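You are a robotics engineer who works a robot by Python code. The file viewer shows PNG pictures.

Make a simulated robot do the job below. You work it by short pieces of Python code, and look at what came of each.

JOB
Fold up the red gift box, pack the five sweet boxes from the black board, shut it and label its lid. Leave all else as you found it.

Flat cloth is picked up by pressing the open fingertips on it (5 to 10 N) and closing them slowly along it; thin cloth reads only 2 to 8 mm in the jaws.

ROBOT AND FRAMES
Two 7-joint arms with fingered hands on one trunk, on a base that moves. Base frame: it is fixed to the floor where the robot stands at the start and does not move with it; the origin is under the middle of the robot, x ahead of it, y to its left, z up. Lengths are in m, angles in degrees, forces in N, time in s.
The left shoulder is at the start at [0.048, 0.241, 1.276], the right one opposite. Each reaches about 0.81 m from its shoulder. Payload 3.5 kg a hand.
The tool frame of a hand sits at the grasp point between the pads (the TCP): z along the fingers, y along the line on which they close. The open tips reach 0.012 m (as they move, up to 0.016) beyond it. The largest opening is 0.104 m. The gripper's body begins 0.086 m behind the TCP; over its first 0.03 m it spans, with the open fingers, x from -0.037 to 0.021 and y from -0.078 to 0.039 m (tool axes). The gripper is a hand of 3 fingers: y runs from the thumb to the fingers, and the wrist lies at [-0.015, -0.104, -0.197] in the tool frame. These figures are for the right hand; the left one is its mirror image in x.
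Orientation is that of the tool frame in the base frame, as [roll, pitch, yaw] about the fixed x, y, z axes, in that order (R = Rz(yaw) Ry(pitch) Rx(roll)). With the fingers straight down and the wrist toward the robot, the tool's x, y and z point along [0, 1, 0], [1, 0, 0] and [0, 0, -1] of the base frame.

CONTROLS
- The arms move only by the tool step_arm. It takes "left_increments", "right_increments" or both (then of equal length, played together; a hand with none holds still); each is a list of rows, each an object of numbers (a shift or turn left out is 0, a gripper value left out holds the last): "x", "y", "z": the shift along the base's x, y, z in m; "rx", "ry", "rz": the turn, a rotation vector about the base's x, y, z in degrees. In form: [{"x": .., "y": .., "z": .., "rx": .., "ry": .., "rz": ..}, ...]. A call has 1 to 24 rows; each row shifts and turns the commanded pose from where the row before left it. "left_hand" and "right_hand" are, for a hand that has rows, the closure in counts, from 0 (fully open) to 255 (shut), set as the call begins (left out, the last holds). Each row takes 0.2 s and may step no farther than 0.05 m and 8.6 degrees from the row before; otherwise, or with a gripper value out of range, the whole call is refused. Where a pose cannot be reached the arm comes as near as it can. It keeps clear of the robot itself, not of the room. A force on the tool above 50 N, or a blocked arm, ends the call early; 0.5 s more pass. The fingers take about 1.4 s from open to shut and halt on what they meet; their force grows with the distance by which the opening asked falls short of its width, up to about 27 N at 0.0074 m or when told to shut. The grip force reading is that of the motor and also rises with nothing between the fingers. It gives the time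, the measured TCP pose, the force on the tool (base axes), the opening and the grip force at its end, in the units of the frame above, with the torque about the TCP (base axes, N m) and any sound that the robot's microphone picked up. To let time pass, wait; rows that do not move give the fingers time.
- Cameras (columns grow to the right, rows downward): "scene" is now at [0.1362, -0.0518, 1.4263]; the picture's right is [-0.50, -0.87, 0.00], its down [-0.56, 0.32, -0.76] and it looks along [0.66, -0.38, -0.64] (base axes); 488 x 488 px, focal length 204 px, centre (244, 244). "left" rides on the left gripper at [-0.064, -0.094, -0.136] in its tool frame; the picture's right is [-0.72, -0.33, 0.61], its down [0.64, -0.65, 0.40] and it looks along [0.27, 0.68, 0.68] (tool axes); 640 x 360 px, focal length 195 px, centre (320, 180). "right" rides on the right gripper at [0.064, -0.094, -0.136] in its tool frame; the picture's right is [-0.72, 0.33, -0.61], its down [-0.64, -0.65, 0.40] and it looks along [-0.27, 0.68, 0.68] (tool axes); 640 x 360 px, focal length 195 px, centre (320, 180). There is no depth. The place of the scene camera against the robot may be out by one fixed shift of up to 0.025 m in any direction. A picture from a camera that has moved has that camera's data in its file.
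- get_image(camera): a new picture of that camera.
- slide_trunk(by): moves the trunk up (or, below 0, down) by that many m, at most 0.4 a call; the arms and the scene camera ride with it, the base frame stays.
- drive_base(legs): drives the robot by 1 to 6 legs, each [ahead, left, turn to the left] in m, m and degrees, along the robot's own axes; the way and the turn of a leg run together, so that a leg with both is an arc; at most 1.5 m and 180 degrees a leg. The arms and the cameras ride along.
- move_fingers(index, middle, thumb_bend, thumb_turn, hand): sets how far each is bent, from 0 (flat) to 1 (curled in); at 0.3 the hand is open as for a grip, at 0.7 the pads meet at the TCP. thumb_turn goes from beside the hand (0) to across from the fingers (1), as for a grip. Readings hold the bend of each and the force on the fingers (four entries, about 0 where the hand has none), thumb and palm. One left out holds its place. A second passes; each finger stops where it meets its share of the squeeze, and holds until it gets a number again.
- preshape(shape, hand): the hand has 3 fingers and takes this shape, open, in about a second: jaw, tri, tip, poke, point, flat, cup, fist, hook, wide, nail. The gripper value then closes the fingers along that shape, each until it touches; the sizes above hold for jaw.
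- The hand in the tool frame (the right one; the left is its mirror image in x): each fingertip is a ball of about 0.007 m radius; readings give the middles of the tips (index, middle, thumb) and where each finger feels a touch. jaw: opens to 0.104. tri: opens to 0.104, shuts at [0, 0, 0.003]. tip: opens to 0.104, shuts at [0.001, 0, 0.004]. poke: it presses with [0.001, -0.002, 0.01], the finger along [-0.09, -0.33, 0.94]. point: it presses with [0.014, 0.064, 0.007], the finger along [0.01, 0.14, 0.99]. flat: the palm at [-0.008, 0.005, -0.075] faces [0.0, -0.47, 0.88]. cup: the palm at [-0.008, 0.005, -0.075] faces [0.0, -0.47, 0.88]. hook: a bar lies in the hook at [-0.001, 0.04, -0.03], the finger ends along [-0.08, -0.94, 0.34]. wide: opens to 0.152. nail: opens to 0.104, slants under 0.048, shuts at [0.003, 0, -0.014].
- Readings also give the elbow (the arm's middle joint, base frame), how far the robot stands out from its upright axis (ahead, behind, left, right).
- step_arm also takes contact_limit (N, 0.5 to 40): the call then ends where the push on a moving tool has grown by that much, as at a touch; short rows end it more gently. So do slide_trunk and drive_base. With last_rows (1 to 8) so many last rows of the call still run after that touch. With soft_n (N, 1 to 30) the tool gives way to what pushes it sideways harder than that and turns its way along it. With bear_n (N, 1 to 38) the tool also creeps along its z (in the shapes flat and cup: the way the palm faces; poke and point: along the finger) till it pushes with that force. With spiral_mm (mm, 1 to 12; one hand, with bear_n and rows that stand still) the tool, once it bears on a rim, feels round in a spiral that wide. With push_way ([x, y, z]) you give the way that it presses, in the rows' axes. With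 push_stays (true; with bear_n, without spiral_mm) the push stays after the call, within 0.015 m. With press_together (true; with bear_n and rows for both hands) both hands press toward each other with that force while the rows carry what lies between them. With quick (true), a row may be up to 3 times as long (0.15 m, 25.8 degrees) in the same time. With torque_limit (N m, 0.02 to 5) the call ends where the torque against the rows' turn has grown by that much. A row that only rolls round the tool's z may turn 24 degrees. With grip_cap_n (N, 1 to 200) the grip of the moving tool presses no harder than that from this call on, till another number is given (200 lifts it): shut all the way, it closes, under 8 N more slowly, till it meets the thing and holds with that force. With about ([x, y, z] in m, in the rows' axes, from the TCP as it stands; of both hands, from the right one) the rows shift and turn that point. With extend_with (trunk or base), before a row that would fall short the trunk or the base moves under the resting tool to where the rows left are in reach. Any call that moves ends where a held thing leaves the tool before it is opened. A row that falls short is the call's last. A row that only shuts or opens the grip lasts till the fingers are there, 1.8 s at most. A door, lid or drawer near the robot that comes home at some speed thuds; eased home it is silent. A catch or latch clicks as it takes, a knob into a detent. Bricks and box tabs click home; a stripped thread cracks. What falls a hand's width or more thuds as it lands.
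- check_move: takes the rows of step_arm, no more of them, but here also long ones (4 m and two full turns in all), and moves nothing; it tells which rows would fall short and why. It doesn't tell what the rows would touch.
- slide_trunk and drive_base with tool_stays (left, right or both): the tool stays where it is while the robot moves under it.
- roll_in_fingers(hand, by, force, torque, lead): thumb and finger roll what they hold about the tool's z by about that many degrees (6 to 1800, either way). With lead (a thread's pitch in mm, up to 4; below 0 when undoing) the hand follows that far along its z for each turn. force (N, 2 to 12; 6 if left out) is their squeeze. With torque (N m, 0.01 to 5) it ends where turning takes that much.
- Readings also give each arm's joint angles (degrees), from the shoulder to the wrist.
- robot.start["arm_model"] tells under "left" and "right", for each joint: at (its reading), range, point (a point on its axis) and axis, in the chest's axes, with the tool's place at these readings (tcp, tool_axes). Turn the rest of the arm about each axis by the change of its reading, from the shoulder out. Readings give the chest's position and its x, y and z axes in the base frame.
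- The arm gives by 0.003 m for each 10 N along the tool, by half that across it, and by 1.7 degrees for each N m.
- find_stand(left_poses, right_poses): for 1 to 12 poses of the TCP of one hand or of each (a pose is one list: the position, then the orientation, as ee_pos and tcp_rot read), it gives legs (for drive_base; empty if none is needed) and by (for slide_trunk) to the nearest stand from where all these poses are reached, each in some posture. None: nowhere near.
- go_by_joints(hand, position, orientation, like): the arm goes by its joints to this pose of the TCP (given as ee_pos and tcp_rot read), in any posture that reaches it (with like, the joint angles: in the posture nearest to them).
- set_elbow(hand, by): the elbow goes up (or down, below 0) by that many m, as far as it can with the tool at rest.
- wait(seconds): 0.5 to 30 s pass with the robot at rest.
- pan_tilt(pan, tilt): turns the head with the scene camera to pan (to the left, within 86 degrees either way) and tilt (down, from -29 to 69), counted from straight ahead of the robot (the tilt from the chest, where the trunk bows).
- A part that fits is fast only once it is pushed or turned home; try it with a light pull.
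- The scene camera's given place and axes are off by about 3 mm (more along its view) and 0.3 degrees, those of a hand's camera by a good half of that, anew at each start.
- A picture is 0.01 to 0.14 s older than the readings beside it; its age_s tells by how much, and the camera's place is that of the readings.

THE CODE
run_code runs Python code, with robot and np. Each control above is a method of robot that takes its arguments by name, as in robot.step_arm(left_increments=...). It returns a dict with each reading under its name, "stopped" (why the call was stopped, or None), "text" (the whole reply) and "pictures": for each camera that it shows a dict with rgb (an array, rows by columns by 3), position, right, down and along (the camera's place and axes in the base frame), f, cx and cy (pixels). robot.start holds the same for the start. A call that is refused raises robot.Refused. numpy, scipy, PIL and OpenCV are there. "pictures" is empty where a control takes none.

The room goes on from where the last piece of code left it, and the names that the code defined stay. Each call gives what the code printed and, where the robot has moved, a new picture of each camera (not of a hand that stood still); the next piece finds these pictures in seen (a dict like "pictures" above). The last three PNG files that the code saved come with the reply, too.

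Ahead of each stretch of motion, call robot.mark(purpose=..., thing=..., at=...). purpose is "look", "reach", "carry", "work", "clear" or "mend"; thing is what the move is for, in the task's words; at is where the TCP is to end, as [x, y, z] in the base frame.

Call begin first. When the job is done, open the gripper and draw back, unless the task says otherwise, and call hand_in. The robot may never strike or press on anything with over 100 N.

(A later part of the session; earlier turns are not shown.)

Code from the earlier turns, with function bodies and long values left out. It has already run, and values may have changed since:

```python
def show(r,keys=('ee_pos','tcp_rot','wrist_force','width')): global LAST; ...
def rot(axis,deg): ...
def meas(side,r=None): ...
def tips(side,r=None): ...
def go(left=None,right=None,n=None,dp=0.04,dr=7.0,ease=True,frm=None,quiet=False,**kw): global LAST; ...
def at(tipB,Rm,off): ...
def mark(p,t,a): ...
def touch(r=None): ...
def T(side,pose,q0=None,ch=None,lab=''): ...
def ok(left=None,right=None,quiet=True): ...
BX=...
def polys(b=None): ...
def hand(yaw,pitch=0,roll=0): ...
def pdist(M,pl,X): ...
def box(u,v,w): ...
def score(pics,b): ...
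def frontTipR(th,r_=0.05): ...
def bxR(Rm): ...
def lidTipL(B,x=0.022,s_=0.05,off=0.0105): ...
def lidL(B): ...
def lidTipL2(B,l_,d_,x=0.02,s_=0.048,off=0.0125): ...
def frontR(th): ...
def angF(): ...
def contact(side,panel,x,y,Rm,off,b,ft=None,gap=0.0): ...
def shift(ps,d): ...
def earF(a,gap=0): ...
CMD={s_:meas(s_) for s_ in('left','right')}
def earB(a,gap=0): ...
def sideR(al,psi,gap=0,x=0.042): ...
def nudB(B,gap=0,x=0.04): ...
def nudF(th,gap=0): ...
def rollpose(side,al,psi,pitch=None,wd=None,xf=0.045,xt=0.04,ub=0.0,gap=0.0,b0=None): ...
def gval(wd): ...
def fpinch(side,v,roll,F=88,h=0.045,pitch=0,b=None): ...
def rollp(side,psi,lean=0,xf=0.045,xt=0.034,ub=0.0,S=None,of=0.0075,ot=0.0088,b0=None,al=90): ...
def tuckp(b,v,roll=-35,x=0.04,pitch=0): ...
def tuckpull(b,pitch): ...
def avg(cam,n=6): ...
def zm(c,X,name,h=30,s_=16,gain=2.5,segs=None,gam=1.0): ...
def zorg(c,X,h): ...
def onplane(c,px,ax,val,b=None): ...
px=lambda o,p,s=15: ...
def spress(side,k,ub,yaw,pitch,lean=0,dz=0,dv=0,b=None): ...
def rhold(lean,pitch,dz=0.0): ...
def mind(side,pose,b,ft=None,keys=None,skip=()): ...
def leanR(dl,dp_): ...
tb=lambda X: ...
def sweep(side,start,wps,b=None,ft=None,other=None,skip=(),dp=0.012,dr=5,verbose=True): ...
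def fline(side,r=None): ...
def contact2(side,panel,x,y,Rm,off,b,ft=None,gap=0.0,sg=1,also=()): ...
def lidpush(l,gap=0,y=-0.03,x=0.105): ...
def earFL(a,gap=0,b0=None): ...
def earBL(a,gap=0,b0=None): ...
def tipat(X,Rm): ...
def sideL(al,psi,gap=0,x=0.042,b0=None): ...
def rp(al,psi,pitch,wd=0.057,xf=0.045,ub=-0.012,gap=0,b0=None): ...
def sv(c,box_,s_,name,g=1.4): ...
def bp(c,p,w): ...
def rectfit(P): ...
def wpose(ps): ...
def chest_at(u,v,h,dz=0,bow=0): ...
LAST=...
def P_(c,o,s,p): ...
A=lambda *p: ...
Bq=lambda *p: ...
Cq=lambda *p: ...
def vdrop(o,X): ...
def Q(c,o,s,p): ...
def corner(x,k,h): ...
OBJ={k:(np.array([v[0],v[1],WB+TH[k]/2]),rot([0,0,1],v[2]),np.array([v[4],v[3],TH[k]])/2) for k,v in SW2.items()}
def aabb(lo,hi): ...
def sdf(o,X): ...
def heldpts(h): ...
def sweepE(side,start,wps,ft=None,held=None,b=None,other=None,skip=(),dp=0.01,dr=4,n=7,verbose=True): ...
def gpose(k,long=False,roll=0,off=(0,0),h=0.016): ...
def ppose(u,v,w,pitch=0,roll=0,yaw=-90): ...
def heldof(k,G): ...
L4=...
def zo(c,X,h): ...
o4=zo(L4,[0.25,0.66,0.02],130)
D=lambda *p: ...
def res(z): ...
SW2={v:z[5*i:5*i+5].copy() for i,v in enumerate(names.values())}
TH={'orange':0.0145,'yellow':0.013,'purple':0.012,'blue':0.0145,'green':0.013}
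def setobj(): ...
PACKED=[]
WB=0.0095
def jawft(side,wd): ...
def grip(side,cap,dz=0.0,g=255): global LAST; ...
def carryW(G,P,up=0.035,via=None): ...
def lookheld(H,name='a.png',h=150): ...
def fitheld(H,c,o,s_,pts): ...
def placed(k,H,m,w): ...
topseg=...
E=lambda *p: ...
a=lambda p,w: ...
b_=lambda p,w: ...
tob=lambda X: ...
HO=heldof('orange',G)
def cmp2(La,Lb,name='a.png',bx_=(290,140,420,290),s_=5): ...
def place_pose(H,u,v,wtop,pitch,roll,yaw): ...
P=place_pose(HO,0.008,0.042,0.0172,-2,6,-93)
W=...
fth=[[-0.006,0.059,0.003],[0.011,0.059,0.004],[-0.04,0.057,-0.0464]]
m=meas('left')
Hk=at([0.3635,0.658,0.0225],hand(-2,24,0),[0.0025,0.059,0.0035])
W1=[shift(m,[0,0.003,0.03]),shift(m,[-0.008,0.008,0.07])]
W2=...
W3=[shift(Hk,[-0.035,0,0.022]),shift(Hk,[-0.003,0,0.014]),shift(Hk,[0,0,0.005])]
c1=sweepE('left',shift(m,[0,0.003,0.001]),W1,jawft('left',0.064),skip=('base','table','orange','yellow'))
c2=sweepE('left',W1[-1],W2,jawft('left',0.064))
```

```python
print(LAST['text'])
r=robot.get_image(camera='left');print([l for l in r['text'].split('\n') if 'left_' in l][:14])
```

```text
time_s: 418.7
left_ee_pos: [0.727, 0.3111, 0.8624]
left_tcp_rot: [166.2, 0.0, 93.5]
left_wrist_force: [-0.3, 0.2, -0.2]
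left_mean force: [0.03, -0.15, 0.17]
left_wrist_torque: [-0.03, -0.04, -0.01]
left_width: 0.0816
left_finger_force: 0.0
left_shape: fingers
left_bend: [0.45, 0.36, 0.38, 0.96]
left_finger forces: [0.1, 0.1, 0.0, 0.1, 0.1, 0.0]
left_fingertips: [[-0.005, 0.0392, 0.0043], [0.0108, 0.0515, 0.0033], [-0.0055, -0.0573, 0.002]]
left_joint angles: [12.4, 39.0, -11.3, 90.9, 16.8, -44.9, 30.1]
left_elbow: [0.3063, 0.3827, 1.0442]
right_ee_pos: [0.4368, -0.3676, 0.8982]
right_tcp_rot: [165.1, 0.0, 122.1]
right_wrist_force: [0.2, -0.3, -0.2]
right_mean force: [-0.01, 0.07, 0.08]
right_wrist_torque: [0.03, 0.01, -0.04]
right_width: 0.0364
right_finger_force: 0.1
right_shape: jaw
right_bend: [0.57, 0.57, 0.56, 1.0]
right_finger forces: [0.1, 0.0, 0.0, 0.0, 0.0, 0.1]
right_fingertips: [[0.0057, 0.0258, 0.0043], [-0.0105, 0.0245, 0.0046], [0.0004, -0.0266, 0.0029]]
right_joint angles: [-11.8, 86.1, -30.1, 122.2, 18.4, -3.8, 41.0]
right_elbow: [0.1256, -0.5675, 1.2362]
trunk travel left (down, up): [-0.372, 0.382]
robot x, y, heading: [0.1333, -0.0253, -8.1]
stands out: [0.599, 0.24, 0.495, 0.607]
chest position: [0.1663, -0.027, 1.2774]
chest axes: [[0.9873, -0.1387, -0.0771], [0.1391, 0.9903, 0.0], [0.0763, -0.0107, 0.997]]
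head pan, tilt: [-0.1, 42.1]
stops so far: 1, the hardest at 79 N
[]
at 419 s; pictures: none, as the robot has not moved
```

```python
m=meas('left');CMD['left']=m
W=[(np.array([0.258,0.652,0.056]),hand(-2,16,0))]
if sweepE('left',m,W)>8:
    r=go(W,grip_cap_n=200,quiet=True);print(LAST['left_bend'],LAST['left_fingertips'])
    if LAST['left_bend'][3]>0.15:
        r=robot.move_fingers(index=0.3,middle=0.3,thumb_bend=0.0,thumb_turn=0.0,hand='left');show(r);print(LAST['left_bend'],LAST['left_fingertips'])
```

```text
[(21, 'board', 'thumbtip', '4/4'), (27, 'shelf', 'thumbtip', '4/4'), (30, 'ledge', 'middle2', '4/4'), (33, 'green', 'indextip', '4/4'), (45, 'poster', 'middle1', '4/4'), (67, 'rimB', 'middletip', '4/4'), (85, 'rim', 'thumb2', '1/4')]
  >> left joints allow a turn about the tool's z of: [30.0, -130.0]
  >> stops so far: 1, the hardest at 79 N
[0.38, 0.3, 0.02, 0.84] [[-0.0053, 0.0483, 0.0047], [0.0113, 0.0594, 0.004], [-0.0235, -0.0793, -0.0103]]
t 420.8 stopped: None
L B [0.2593 0.6532 0.0562] z [ 0.27 -0.   -0.96] y [ 0.96 -0.03  0.27] F [ 0.3 -0.2  0. ] w 0.1284 ff [0.1, 0.1, 0.1, 0.0, 0.1, 0.0] q [ 17.  36. -12.  83.  15. -40.  29.]
R B [-0.1255  0.007   0.1002] z [ 0.23  0.11 -0.97] y [0.87 0.43 0.26] F [0.2 0.8 0.8] w 0.0364 ff [0.0, 0.0, 0.0, 0.0, 0.0, 0.0] q [-12.  86. -30. 122.  18.  -4.  41.]
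[0.31, 0.3, 0.16, 0.54] [[-0.0058, 0.0581, 0.0032], [0.0113, 0.0594, 0.004], [-0.0651, -0.0702, -0.0228]]
at 421 s; pictures: scene, left
```

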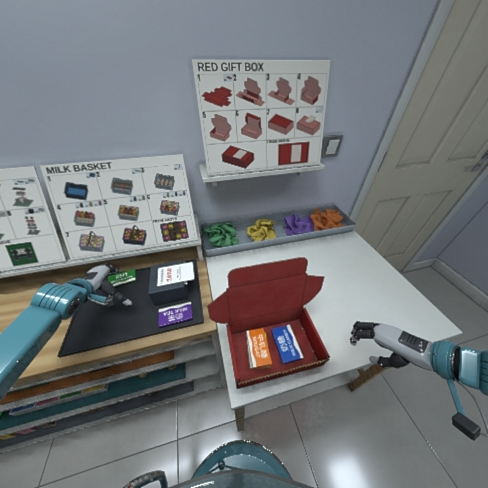

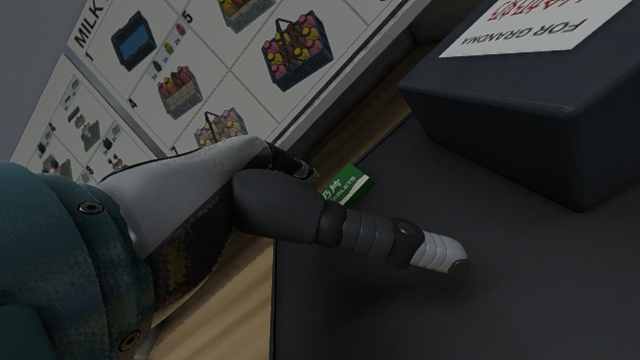

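```python
r=robot.check_move(left_increments=[{'z':0.001}]);print(r['text'][:900])
Lx=avg('left',1);sv(Lx,(0,0,640,360),1.5,'a.png',2)
```

```text
every row is in reach
left fingertips at the last pose, as now bent (base frame): [[0.81, 0.314, 0.869], [0.81, 0.331, 0.868], [0.684, 0.246, 0.858]]
at 421 s; pictures: scene, a.png
```

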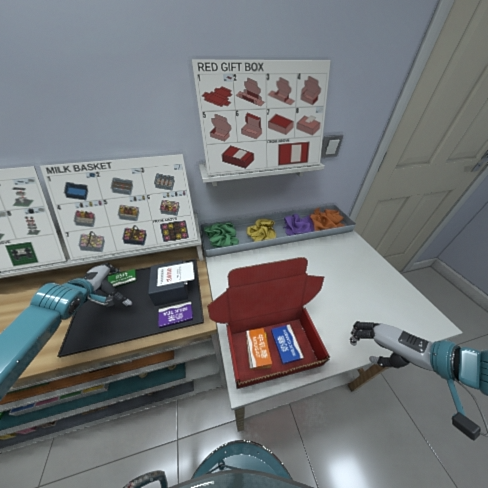

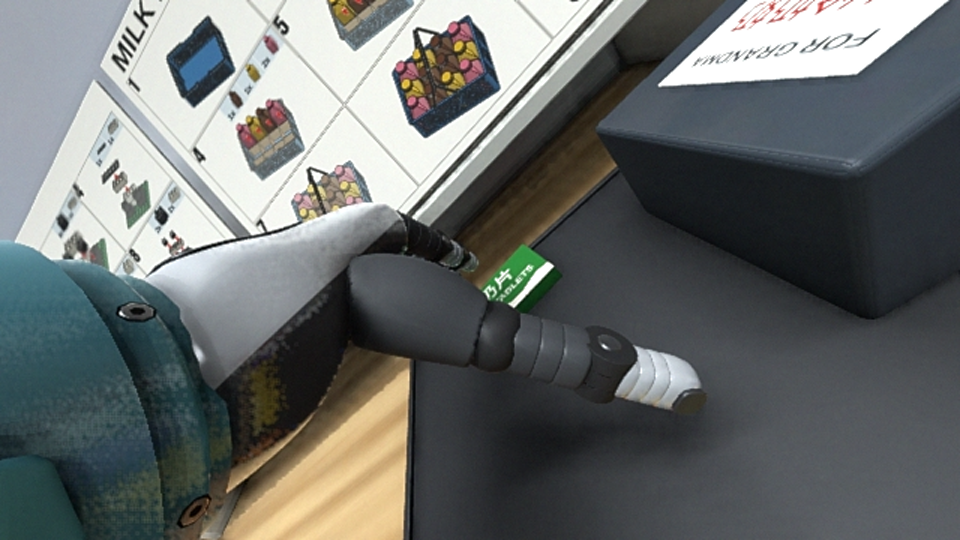

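```python
Hk=at([0.3635,0.659,0.0225],hand(-3,24,0),[0.0025,0.059,0.0035])
r=go([shift(Hk,[-0.025,0,0.022])],n=7,quiet=True);print(LAST['left_bend'],LAST['left_fingertips'],tips('left').round(4));show(r)
W=[shift(Hk,[-0.003,0,0.014]),shift(Hk,[0,0,0.005])]
c=sweepE('left',meas('left'),W);sweepE('left',W[-1],[Hk,shift(Hk,[-0.06,0,-0.003])],skip=('green',))
```

```text
>> left joints allow a turn about the tool's z of: [20.0, -120.0]
  >> stops so far: 1, the hardest at 79 N
[0.31, 0.3, 0.0, 0.06] [[-0.0058, 0.0581, 0.0032], [0.0113, 0.0594, 0.004], [-0.1057, -0.0468, -0.0878]] [[0.3384 0.6528 0.0453]
 [0.3407 0.6698 0.0451]
 [0.2012 0.5594 0.0869]]
t 422.6 stopped: None
L B [0.2842 0.6612 0.025 ] z [ 0.4  -0.02 -0.92] y [ 0.92 -0.04  0.4 ] F [ 0.2  1.  -0.1] w 0.1564 ff [0.0, 0.0, 0.0, 0.0, 0.1, 0.1] q [ 19.  32. -12.  69.  10. -22.  28.]
R B [-0.1255  0.007   0.1002] z [ 0.23  0.11 -0.97] y [0.87 0.43 0.26] F [ 0.1  0.3 -0.2] w 0.0364 ff [0.1, 0.0, 0.0, 0.0, 0.1, 0.1] q [-12.  86. -30. 122.  18.  -4.  41.]
[(4, 'green', 'indextip', '5/5'), (7, 'rimB', 'middletip', '5/5'), (10, 'ledge', 'middle0', '4/5'), (11, 'board', 'middletip', '5/5'), (17, 'shelf', 'middletip', '5/5'), (18, 'block', 'thumbtip', '4/5'), (32, 'poster', 'middle0', '4/5')]
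[(2, 'rimB', 'middletip', '2/8'), (3, 'board', 'middletip', '8/8'), (9, 'shelf', 'middletip', '8/8'), (13, 'ledge', 'middle0', '1/8'), (18, 'block', 'thumbtip', '1/8'), (37, 'poster', 'middle0', '1/8'), (42, 'label', 'thumbtip', '1/8')]
at 423 s; pictures: scene, left
```

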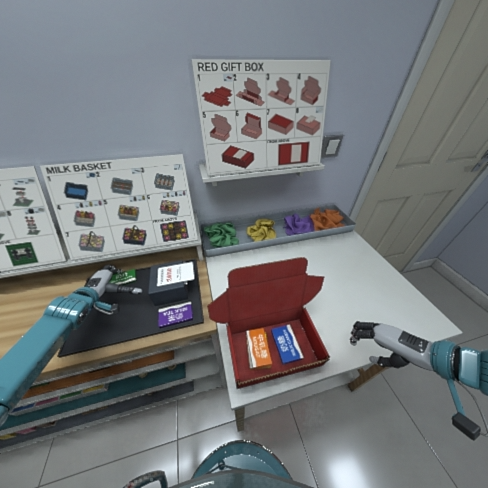

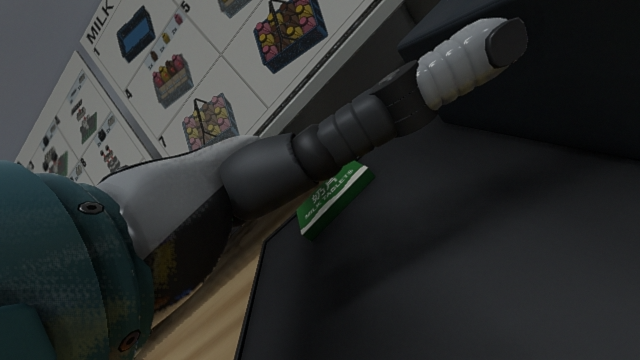

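```python
r=go([shift(Hk,[-0.003,0,0.014]),shift(Hk,[0,0,0.005]),shift(Hk,[0,0,-0.0015])],dp=0.005,ease=False,contact_limit=2.0,quiet=True);print(r['stopped'],tips('left').round(4));touch()
tp=tips('left')
if tp[:2,0].min()>0.357 and tp[:2,2].max()<0.0255:
    m=meas('left');CMD['left']=m;dz=0.0195-tp[:2,2].mean()
    mark('work','green sweet box',m[0]+[-0.062,0,dz])
    r=go([shift(m,[-0.004,0,0.0006]),shift(m,[-0.012,0,0.0003]),shift(m,[-0.022,0,dz]),shift(m,[-0.062,0.004,dz])],dp=0.012);touch();print(tips('left').round(4))
```

```text
>> left joints allow a turn about the tool's z of: [10.0, -90.0]
  >> stops so far: 1, the hardest at 79 N
None [[0.364  0.6524 0.0216]
 [0.3664 0.6694 0.0214]
 [0.2254 0.558  0.0648]]
[]
  >> left joints allow a turn about the tool's z of: [30.0, -140.0]
  >> stops so far: 1, the hardest at 79 N
left err mm [0.3 1.5 1.7] deg 0.1
t 426.5 stopped: None
L B [0.2483 0.6663 0.0006] z [ 0.41 -0.02 -0.91] y [ 0.91 -0.04  0.41] F [-0.1 -0.6 -0.1] w 0.158 ff [0.4, 0.0, 0.0, 0.0, 0.1, 0.1] q [ 10.  29.  -7.  73.   6. -19.  28.]
R B [-0.1255  0.007   0.1002] z [ 0.23  0.11 -0.97] y [0.87 0.43 0.26] F [-0.4 -0.3  1. ] w 0.0364 ff [0.1, 0.0, 0.0, 0.0, 0.0, 0.0] q [-12.  86. -30. 122.  18.  -4.  41.]
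['left_touch: [[-0.0081, 0.0542, -0.0027], -, -]']
[[0.3047 0.657  0.0243]
 [0.3047 0.6749 0.0211]
 [0.1635 0.5638 0.0647]]
at 427 s; pictures: scene, left
```

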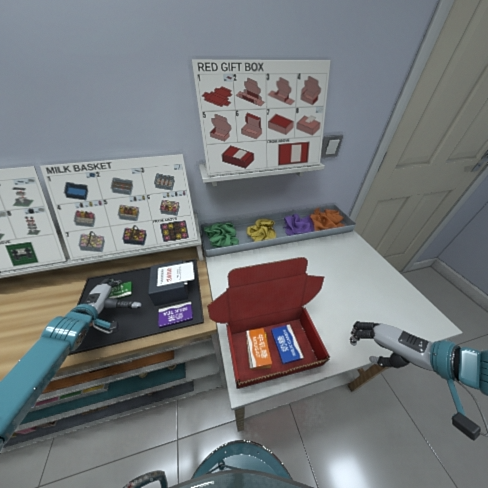

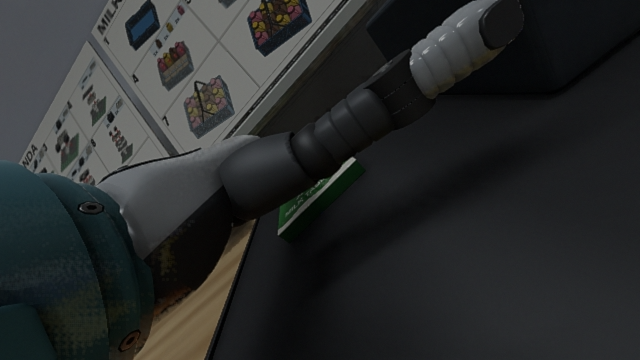

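```python
SW2['green'][:3]=[0.269,0.655,0];setobj()
m=meas('left');CMD['left']=m;off=[0.0025,0.059,0.0035]
W=[shift(m,[0.004,0,0.008]),at([0.312,0.664,0.048],hand(-1,8,1),off)]
W2=[(np.array([0.268,0.656,0.044]),hand(0,1,3))]
c=sweepE('left',W[0],W[1:],skip=());sweepE('left',W[-1],W2,jawft('left',0.072))
mark('reach','green sweet box',[0.269,0.655,0.022])
r=go(W,quiet=True)
r=go(W2,n=5,left_hand=gval(0.072));print(LAST['left_bend'],LAST['left_fingertips'],LAST['left_shape'])
L6=avg('left',8)
segs=[[corner(v,k,0.023) for k in('FL','FR','BR','BL','FL')] for n,v in SW2.items() if n in('green',)]
zm(L6,[0.269,0.645,0.02],'a.png',h=70,s_=8,gain=2.4,segs=segs)
```

```text
[(7, 'green', 'middletip', '1/6'), (12, 'board', 'middletip', '1/6'), (19, 'shelf', 'middletip', '1/6'), (24, 'block', 'thumbtip', '3/6'), (32, 'ledge', 'middle1', '6/6'), (47, 'rimB', 'middletip', '1/6'), (48, 'label', 'thumbtip', '4/6')]
[(14, 'green', 'indextip', '2/3'), (17, 'board', 'thumbtip', '1/3'), (19, 'ledge', 'middle1', '3/3'), (23, 'shelf', 'thumbtip', '1/3'), (37, 'poster', 'middle0', '3/3'), (49, 'rimB', 'indextip', '3/3'), (88, 'block', 'cam', '3/3')]
  >> left joints allow a turn about the tool's z of: [80.0, -110.0]
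  >> stops so far: 1, the hardest at 79 N
  >> left joints allow a turn about the tool's z of: [60.0, -80.0]
  >> stops so far: 1, the hardest at 79 N
left err mm [-0.3 -0.3 -1.8] deg 0.3
t 429.4 stopped: None
L B [0.2677 0.6557 0.0422] z [ 0.02  0.06 -1.  ] y [1.   0.   0.02] F [-0.1  0.4  0.4] w 0.0729 ff [0.1, 0.0, 0.0, 0.0, 0.0, 0.0] q [ 30.  34. -17.  71.  22. -55.  21.]
R B [-0.1255  0.007   0.1002] z [ 0.23  0.11 -0.97] y [0.87 0.43 0.26] F [0.6 0.2 0.2] w 0.0364 ff [0.1, 0.0, 0.0, 0.1, 0.0, 0.1] q [-12.  86. -30. 122.  18.  -4.  41.]
[0.43, 0.43, 0.42, 0.99] [[-0.006, 0.0424, 0.0044], [0.0104, 0.042, 0.004], [0.0005, -0.0431, 0.0028]] jaw
at 429 s; pictures: scene, left, a.png
```

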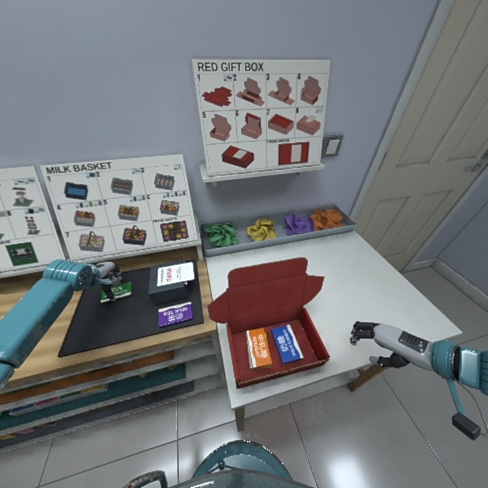

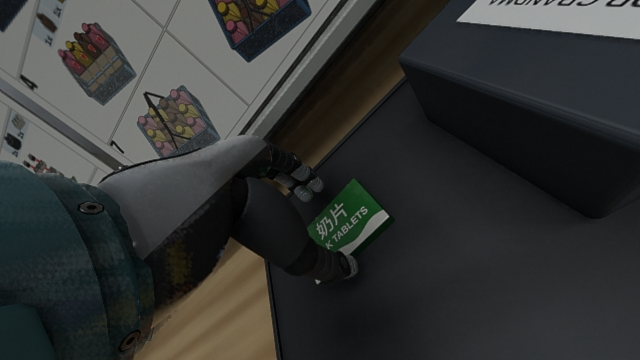

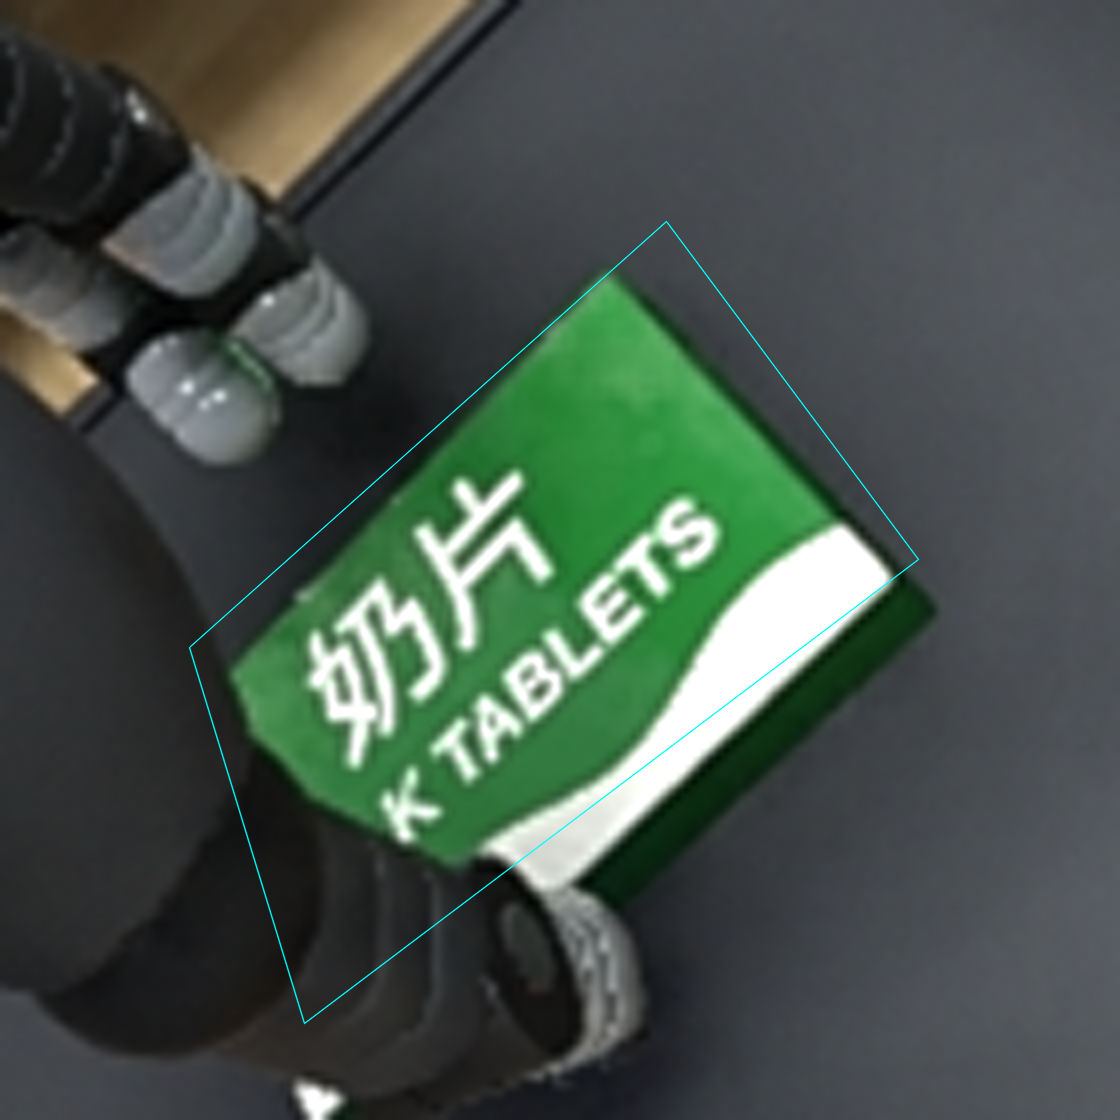

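```python
o6=zo(L6,[0.269,0.645,0.02],70)
C=[bp(L6,Q(L6,o6,8,p)[1:],0.0225) for p in((606,273),(892,579),(230,675),(320,1117))];print(np.round(C,4))
yw=np.degrees(np.arctan2(*(C[3]-C[1])[[1,0]]))-90;yw2=np.degrees(np.arctan2(*(C[2]-C[0])[[1,0]]))-90;yw=(yw+yw2)/2
cg=(C[0]+C[1])/2+rot([0,0,1],yw)@[0,0.045,0];print(cg,yw,yw2,np.linalg.norm(C[0]-C[1]))
SW2['green'][:3]=[cg[0],cg[1],yw];setobj()
G=(np.r_[cg[:2]+[0,-0.002],0.0],hand(yw,0.5,2))
c=sweepE('left',meas('left'),[shift(G,[0,0,0.034]),shift(G,[0,0,0.022])])
if c>-1:
    r=go([shift(G,[0,0,0.034]),shift(G,[0,0,0.027])],dp=0.009,ease=False,quiet=True,left_hand=gval(0.068))
    r=go([shift(G,[0,0,0.017])],dp=0.003,ease=False,contact_limit=2.0,quiet=True);print(meas('left')[0],tips('left').round(4));touch()
    if meas('left')[0][2]<0.0232:
        r=grip('left',4.5,-0.0003);show(r);touch();print(LAST['left_fingertips'])
        G=meas('left');La=avg('left',4);ft=np.array(LAST['left_fingertips']);yc=(ft[:2,1].mean()+ft[2,1])/2
        OBJ['green']=(np.r_[(G[0]+G[1]@[0.002,yc,0])[:2],WB+0.0065],OBJ['green'][1],OBJ['green'][2]);HG=heldof('green',G);PACKED.append('green');del OBJ['green']
        mark('carry','green sweet box',box(0.007,-0.04,0.032))
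        W=[shift(G,[0,0,0.015]),(np.array([0.20,0.645,0.06]),hand(-5,0,3)),(np.array([0.11,0.575,0.075]),hand(-30,0,5))]
        if sweepE('left',W[0],W[1:],None,HG)>8 and ok(W):
            r=go([shift(G,[0,0,0.008])]+W);touch();Lb=avg('left',4);cmp2(La,Lb)
```

```text
[[0.2979 0.6202 0.0225]
 [0.2424 0.6134 0.0225]
 [0.2892 0.6956 0.0225]
 [0.2324 0.7025 0.0225]]
[0.2651 0.6615 0.0225] 6.488161047727218 6.599487734027576 0.055915366867356264
[(1, 'board', 'indextip', '4/4'), (7, 'green', 'middletip', '4/4'), (8, 'shelf', 'indextip', '4/4'), (21, 'ledge', 'middle1', '1/4'), (38, 'poster', 'middle0', '1/4'), (40, 'rimB', 'middle2', '4/4'), (67, 'block', 'cam', '4/4')]
  >> left joints allow a turn about the tool's z of: [60.0, -70.0]
  >> stops so far: 1, the hardest at 79 N
  >> left joints allow a turn about the tool's z of: [60.0, -70.0]
  >> stops so far: 1, the hardest at 79 N
  >> stopped in row 4 (left hand): the force on the tool changed by as much as was asked; the commanded pose now lies on the row's line, as far along as the tool got
[0.2644 0.6597 0.0212] [[0.3063 0.6572 0.0175]
 [0.3044 0.6754 0.0186]
 [0.222  0.6551 0.018 ]]
[]
  >> left joints allow a turn about the tool's z of: [60.0, -70.0]
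  >> stops so far: 1, the hardest at 79 N
t 432.6 stopped: None
L B [0.2648 0.6597 0.0215] z [ 0.01  0.04 -1.  ] y [0.99 0.11 0.01] F [ 0.1 -0.   2.1] w 0.0535 ff [1.5, 1.2, 0.0, 0.0, 2.4, 0.0] q [ 30.  31. -16.  68.  16. -54.  27.]
R B [-0.1256  0.0069  0.1002] z [ 0.23  0.11 -0.97] y [0.87 0.43 0.26] F [-0.1  0.2 -0.7] w 0.0364 ff [0.0, 0.0, 0.1, 0.0, 0.0, 0.1] q [-12.  86. -30. 122.  18.  -4.  41.]
['left_touch: [[-0.0106, 0.0358, 0.0125], [0.0105, 0.0258, 0.004], [-0.0019, -0.0356, 0.008]]']
[[-0.0063, 0.0333, 0.0036], [0.011, 0.0322, 0.0042], [-0.0008, -0.0359, 0.003]]
[(15, 'board', 'held', '1/20'), (22, 'shelf', 'held', '1/20'), (28, 'block', 'index1', '18/20'), (30, 'ledge', 'middle0', '1/20'), (42, 'purple', 'held', '20/20'), (44, 'rim', 'held', '16/20'), (45, 'poster', 'index0', '1/20')]
  >> left joints allow a turn about the tool's z of: [200.0, -130.0]
  >> stops so far: 1, the hardest at 79 N
left err mm [ 1.  -0.6  1.1] deg 0.5
t 434.6 stopped: None
L B [0.111  0.5744 0.0761] z [ 0.05  0.07 -1.  ] y [ 0.87 -0.5   0.01] F [-0.1 -0.7  0. ] w 0.0286 ff [0.0, 0.0, 0.0, 0.1, 0.1, 0.0] q [  6.  47. -18. 114.  31. -60.  15.]
R B [-0.1255  0.007   0.1003] z [ 0.23  0.11 -0.97] y [0.87 0.43 0.26] F [ 0.1 -0.5  0.8] w 0.0364 ff [0.1, 0.0, 0.0, 0.0, 0.0, 0.1] q [-12.  86. -30. 122.  18.  -4.  41.]
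[]
at 435 s; pictures: scene, left, a.png
```

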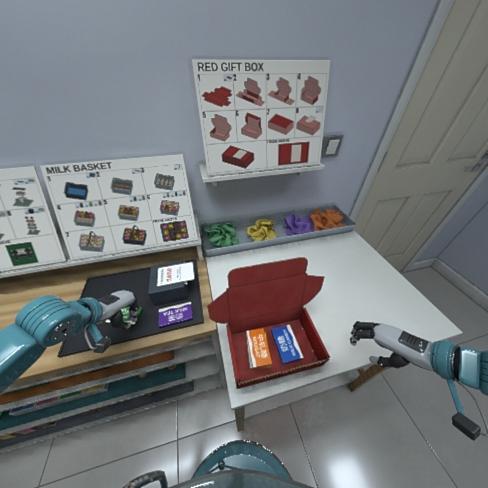

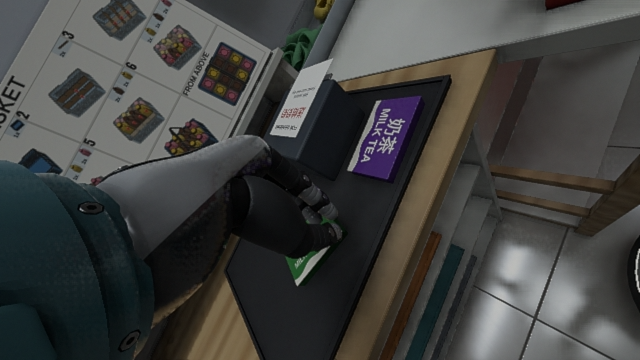

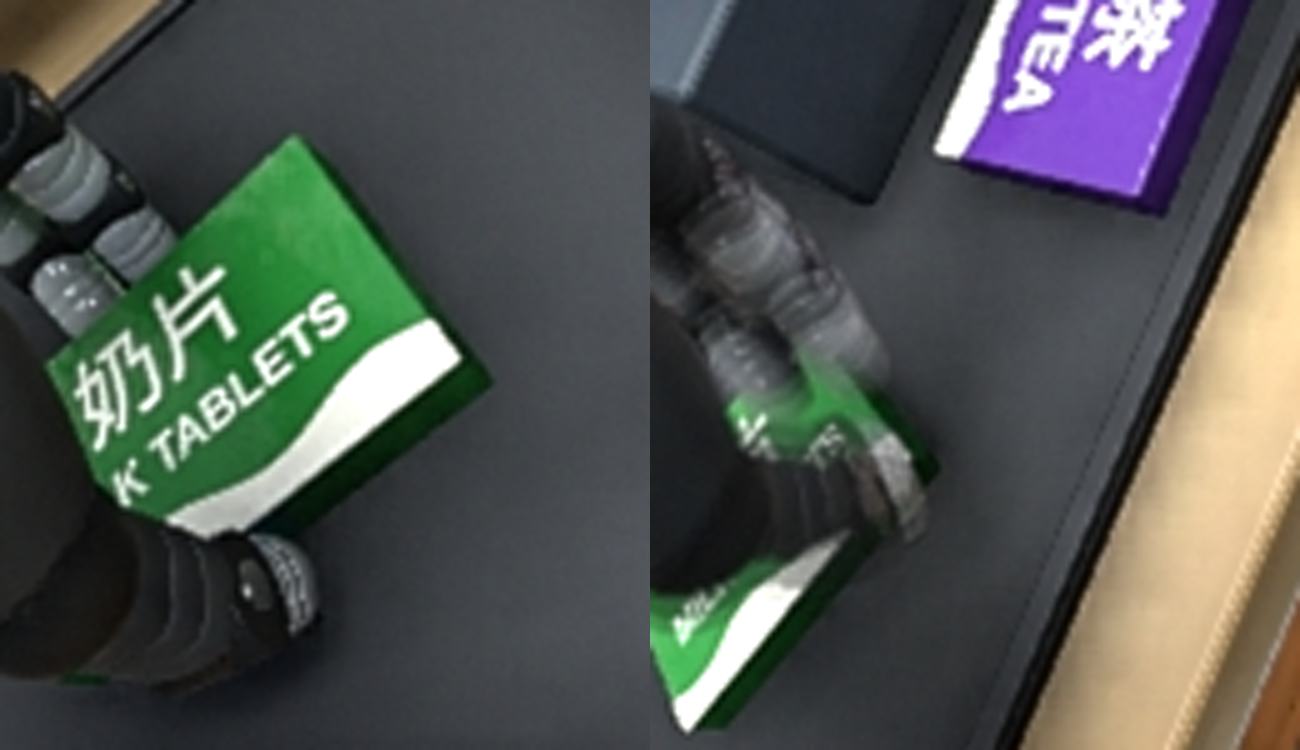

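```python
def thick(c,top,bot,wb=0.009):
    X=bp(c,bot[1:],wb);Y=vdrop((top[0],top[1]+.5,top[2]+.5),X);return X.round(4),round(Y[2]-wb,4),np.linalg.norm(Y[:2]-X[:2]).round(4)
print('green L6',thick(L6,Q(L6,o6,8,(892,579)),Q(L6,o6,8,(937,608))))
print('green La',thick(La,Q(La,(290,140),5,(463,361)),Q(La,(290,140),5,(493,381))))
print('green L4',thick(L4,Q(L4,o4,4,(813,257)),Q(L4,o4,4,(829,283))))
print('blue L4',thick(L4,Q(L4,o4,4,(622,610)),Q(L4,o4,4,(644,618))))
print('orange L4',thick(L4,Q(L4,o4,4,(431,960)),Q(L4,o4,4,(473,957))))
print('purple Lb',thick(Lb,Q(Lb,(290,140),5,(1143-650,196)),Q(Lb,(290,140),5,(1166-650,215))))
Lx=avg('left',8);Sx=avg('scene',8)
sv(Lx,(270,170,390,300),8,'a.png',2.6);sv(La,(280,150,400,290),8,'b.png',2.6);sv(Sx,(90,270,200,340),9,'c.png',1.4)
r=robot.check_move(left_increments=[{'z':0.001}]);print(r['text'][:300])
```

```text
green L6 (array([0.2433, 0.6139, 0.009 ]), np.float64(0.0115), np.float64(0.0001))
green La (array([0.2404, 0.6115, 0.009 ]), np.float64(0.0109), np.float64(0.0001))
green L4 (array([0.3061, 0.6032, 0.009 ]), np.float64(0.0123), np.float64(0.0))
blue L4 (array([0.233 , 0.6357, 0.009 ]), np.float64(0.0111), np.float64(0.0))
orange L4 (array([0.1556, 0.6669, 0.009 ]), np.float64(0.0152), np.float64(0.0011))
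purple Lb (array([0.1032, 0.5133, 0.009 ]), np.float64(0.0116), np.float64(0.0001))
every row is in reach
left fingertips at the last pose, as now bent (base frame): [[0.614, 0.214, 0.869], [0.625, 0.228, 0.87], [0.601, 0.227, 0.87]]
at 435 s; pictures: scene, a.png, b.png, c.png
```

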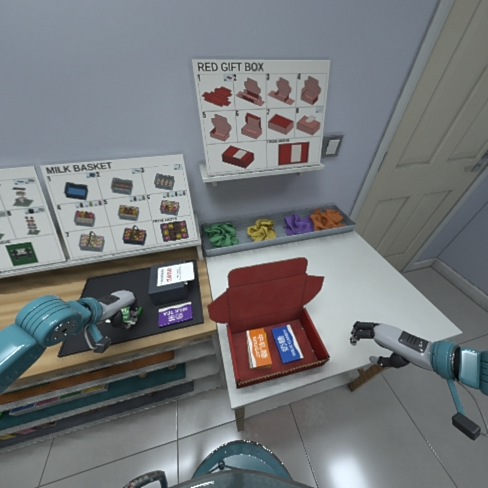

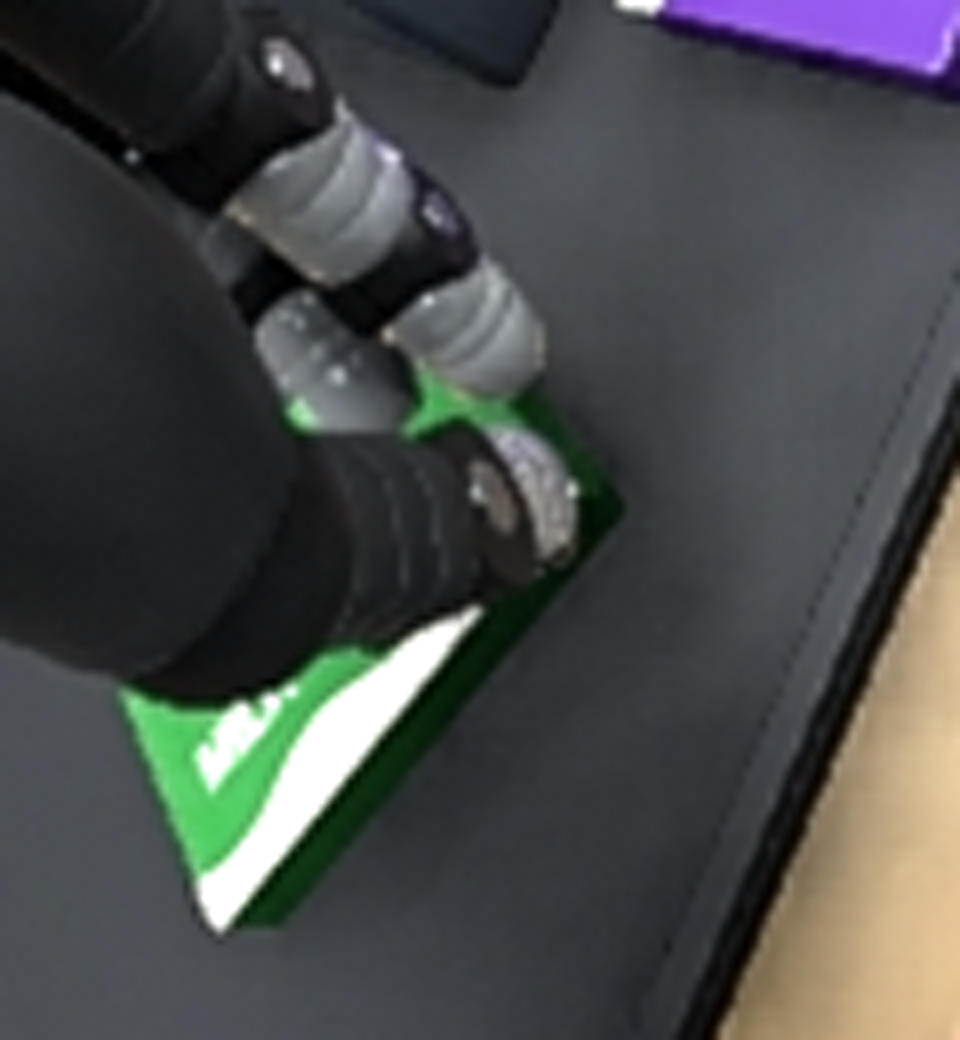

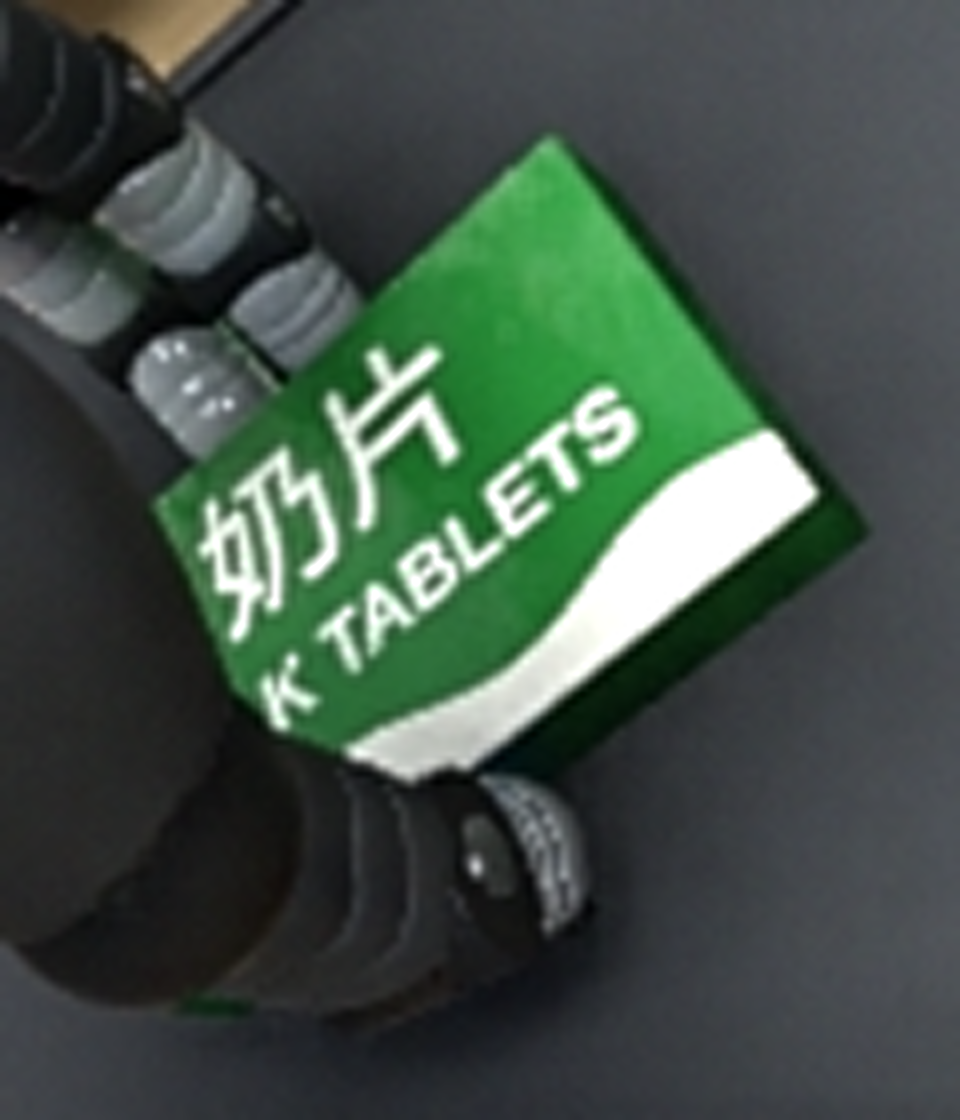

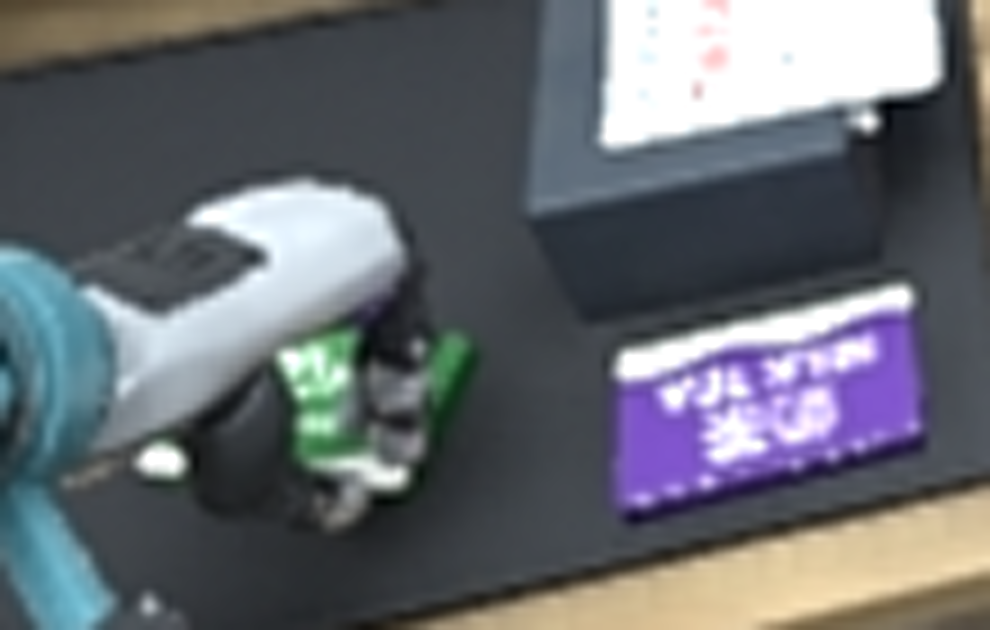

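```python
WB=0.009;TH.update(green=0.0115,purple=0.0116)
a1=bp(Lx,Q(Lx,(270,170),8,(220,935))[1:],0.0205);a2=bp(Lx,Q(Lx,(270,170),8,(625,505))[1:],0.009);print(a1,a2,np.linalg.norm((a1-a2)[:2]))
yw=np.degrees(np.arctan2(*(a1-a2)[[1,0]]))-90;cg=(a1+a2)/2+rot([0,0,1],yw)@[0.028,0,0];print(cg,yw)
PACKED.remove('green');SW2['green']=np.array([cg[0],cg[1],yw,0.090,0.056]);setobj()
m=meas('left');CMD['left']=m
G=(np.r_[cg[:2],0.0],hand(yw,0.5,0))
W=[shift(G,[-0.006,-0.004,0.052]),shift(G,[0,0,0.036])]
c=sweepE('left',m,W,jawft('left',0.068));sweepE('left',W[-1],[shift(G,[0,0,0.022])],jawft('left',0.068))
if c>2 and ok(W):
    mark('mend','green sweet box',G[0]+[0,0,0.021]);r=go(W,n=6,left_hand=gval(0.068),grip_cap_n=200)
    L6=avg('left',8)
    segs=[[corner(v,k,0.0205) for k in('FL','FR','BR','BL','FL')] for n,v in SW2.items() if n in('green',)]
    zm(L6,cg,'a.png',h=70,s_=8,gain=2.4,segs=segs)
```

```text
[0.159  0.6739 0.0205] [0.131  0.5865 0.009 ] 0.0918002196278528
[0.1717 0.6216 0.0147] -17.792088455911482
[(10, 'green', 'middletip', '11/11'), (16, 'board', 'thumbtip', '11/11'), (22, 'shelf', 'thumbtip', '11/11'), (23, 'block', 'index2', '3/11'), (36, 'rim', 'thumbtip', '11/11'), (51, 'label', 'index1', '3/11'), (56, 'purple', 'indextip', '1/11')]
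[(2, 'board', 'thumbtip', '3/3'), (6, 'green', 'middletip', '3/3'), (8, 'shelf', 'thumbtip', '3/3'), (30, 'rim', 'thumb2', '3/3'), (56, 'block', 'index0', '3/3'), (78, 'label', 'index0', '3/3'), (95, 'purple', 'index2', '3/3')]
  >> left joints allow a turn about the tool's z of: [100.0, -160.0]
  >> stops so far: 1, the hardest at 79 N
left err mm [ 0.8 -0.8 -1.6] deg 0.3
t 437.2 stopped: None
L B [0.1725 0.6208 0.0344] z [ 0.01  0.   -1.  ] y [ 0.95 -0.31  0.01] F [ 0.1 -0.1 -0.1] w 0.0685 ff [0.0, 0.0, 0.1, 0.0, 0.1, 0.0] q [ 12.  42. -16.  93.  35. -53.  13.]
R B [-0.1255  0.007   0.1002] z [ 0.23  0.11 -0.97] y [0.87 0.43 0.26] F [ 0.1  0.1 -0.6] w 0.0364 ff [0.0, 0.0, 0.1, 0.0, 0.1, 0.0] q [-12.  86. -30. 122.  18.  -4.  41.]
at 437 s; pictures: scene, left, a.png
```

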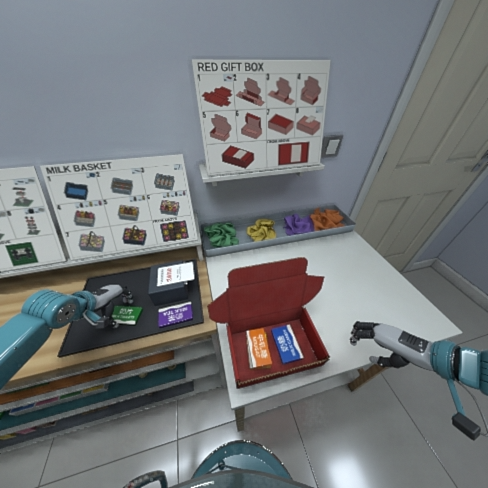

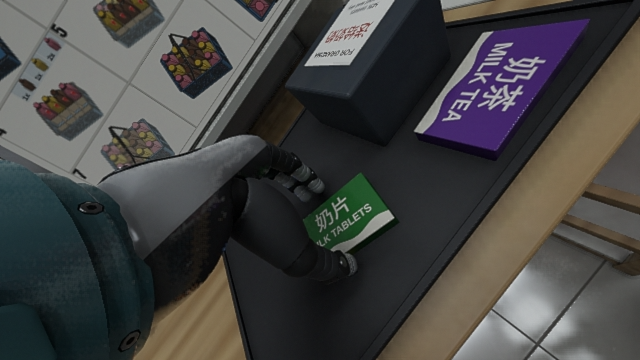

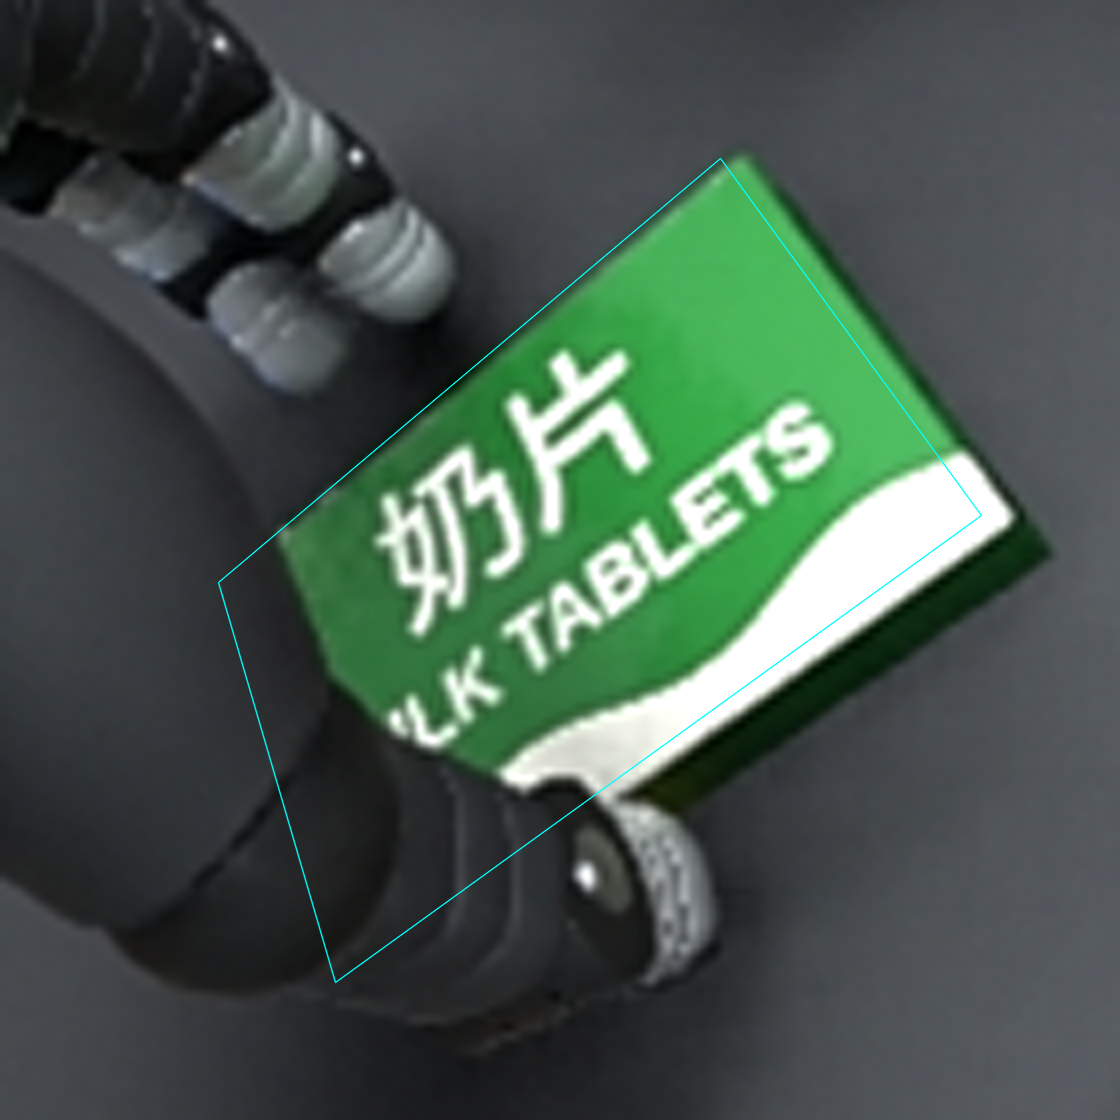

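```python
G=shift(G,[-0.0015,-0.003,0])
r=go([shift(G,[0,0,0.027]),shift(G,[0,0,0.017])],dp=0.004,ease=False,contact_limit=2.0,quiet=True);print(meas('left')[0],tips('left').round(4));touch()
if meas('left')[0][2]<0.0228:
    r=grip('left',4.5,-0.0003);r=robot.step_arm(left_increments=[{'z':0}]);show(r);touch();print(LAST['left_fingertips'])
    G=meas('left');La=avg('left',4);ft=np.array(LAST['left_fingertips']);yc=(ft[:2,1].mean()+ft[2,1])/2;print(yc)
    OBJ['green']=(np.r_[(G[0]+G[1]@[0.0,yc,0])[:2],WB+0.00575],OBJ['green'][1],OBJ['green'][2]);HG=heldof('green',G);PACKED.append('green');del OBJ['green']
    mark('carry','green sweet box',box(0.007,-0.04,0.032))
    Rs=hand(0,0.5,0);Sp=(np.array([0.0895-yc,0.60,G[0][2]+0.0085]),Rs)
    W=[shift(G,[0,0,0.004]),shift(G,[-0.01,-0.002,0.0085]),Sp]
    if sweepE('left',W[1],W[2:],None,HG)>1 and ok(W):
        r=go(W[:1],quiet=True);r=go(W[1:],dp=0.025);touch();Lb=avg('left',4);cmp2(La,Lb)
```

```text
>> left joints allow a turn about the tool's z of: [100.0, -150.0]
  >> stops so far: 1, the hardest at 79 N
  >> stopped in row 5 (left hand): the force on the tool changed by as much as was asked; the commanded pose now lies on the row's line, as far along as the tool got
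[0.1692 0.6192 0.0219] [[0.206  0.6018 0.019 ]
 [0.2114 0.6171 0.0182]
 [0.1287 0.6315 0.0192]]
['left_touch: [-, [0.0073, 0.0413, 0.0116], -]']
  >> left joints allow a turn about the tool's z of: [100.0, -150.0]
  >> stops so far: 1, the hardest at 79 N
t 440.4 stopped: None
L B [0.1692 0.6192 0.0223] z [ 0.01  0.   -1.  ] y [ 0.95 -0.31  0.01] F [-0.1  0.5  1.8] w 0.0512 ff [2.2, 2.1, 0.0, 0.0, 4.0, 0.1] q [ 12.  41. -17.  92.  34. -51.  13.]
R B [-0.1255  0.0069  0.1002] z [ 0.23  0.11 -0.97] y [0.87 0.43 0.26] F [ 0.1 -0.4  0.3] w 0.0364 ff [0.0, 0.0, 0.1, 0.0, 0.1, 0.0] q [-12.  86. -30. 122.  18.  -4.  41.]
['left_touch: [[-0.0062, 0.0254, 0.0046], [0.0085, 0.0266, 0.007], [-0.0014, -0.0306, 0.0043]]']
[[-0.0061, 0.0294, 0.0045], [0.0114, 0.0306, 0.0039], [-0.0008, -0.0367, 0.0034]]
-0.0033500000000000023
[(5, 'rim', 'held', '7/8'), (8, 'board', 'held', '8/8'), (14, 'shelf', 'held', '8/8'), (38, 'block', 'held', '1/8'), (43, 'purple', 'held', '8/8'), (75, 'label', 'index0', '1/8'), (133, 'ledge', 'middle1', '1/8')]
  >> left joints allow a turn about the tool's z of: [100.0, -150.0]
  >> stops so far: 1, the hardest at 79 N
  >> left joints allow a turn about the tool's z of: [220.0, -200.0]
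  >> stops so far: 1, the hardest at 79 N
left err mm [-0.4 -1.1 -1. ] deg 0.3
t 442.5 stopped: None
L B [0.0924 0.5989 0.0298] z [ 0.01 -0.   -1.  ] y [1.   0.   0.01] F [-0.2  0.4 -0.5] w 0.0508 ff [2.2, 1.5, 0.0, 0.0, 3.8, 0.0] q [ -4.  33. -10. 113.   9. -66.  38.]
R B [-0.1255  0.007   0.1002] z [ 0.23  0.11 -0.97] y [0.87 0.43 0.26] F [-0.1 -0.2 -0.1] w 0.0364 ff [0.0, 0.0, 0.1, 0.1, 0.0, 0.1] q [-12.  86. -30. 122.  18.  -4.  41.]
['left_touch: [[-0.0054, 0.0246, 0.0041], [0.0101, 0.0254, 0.0046], [-0.0002, -0.0295, 0.0025]]']
at 443 s; pictures: scene, left, a.png
```

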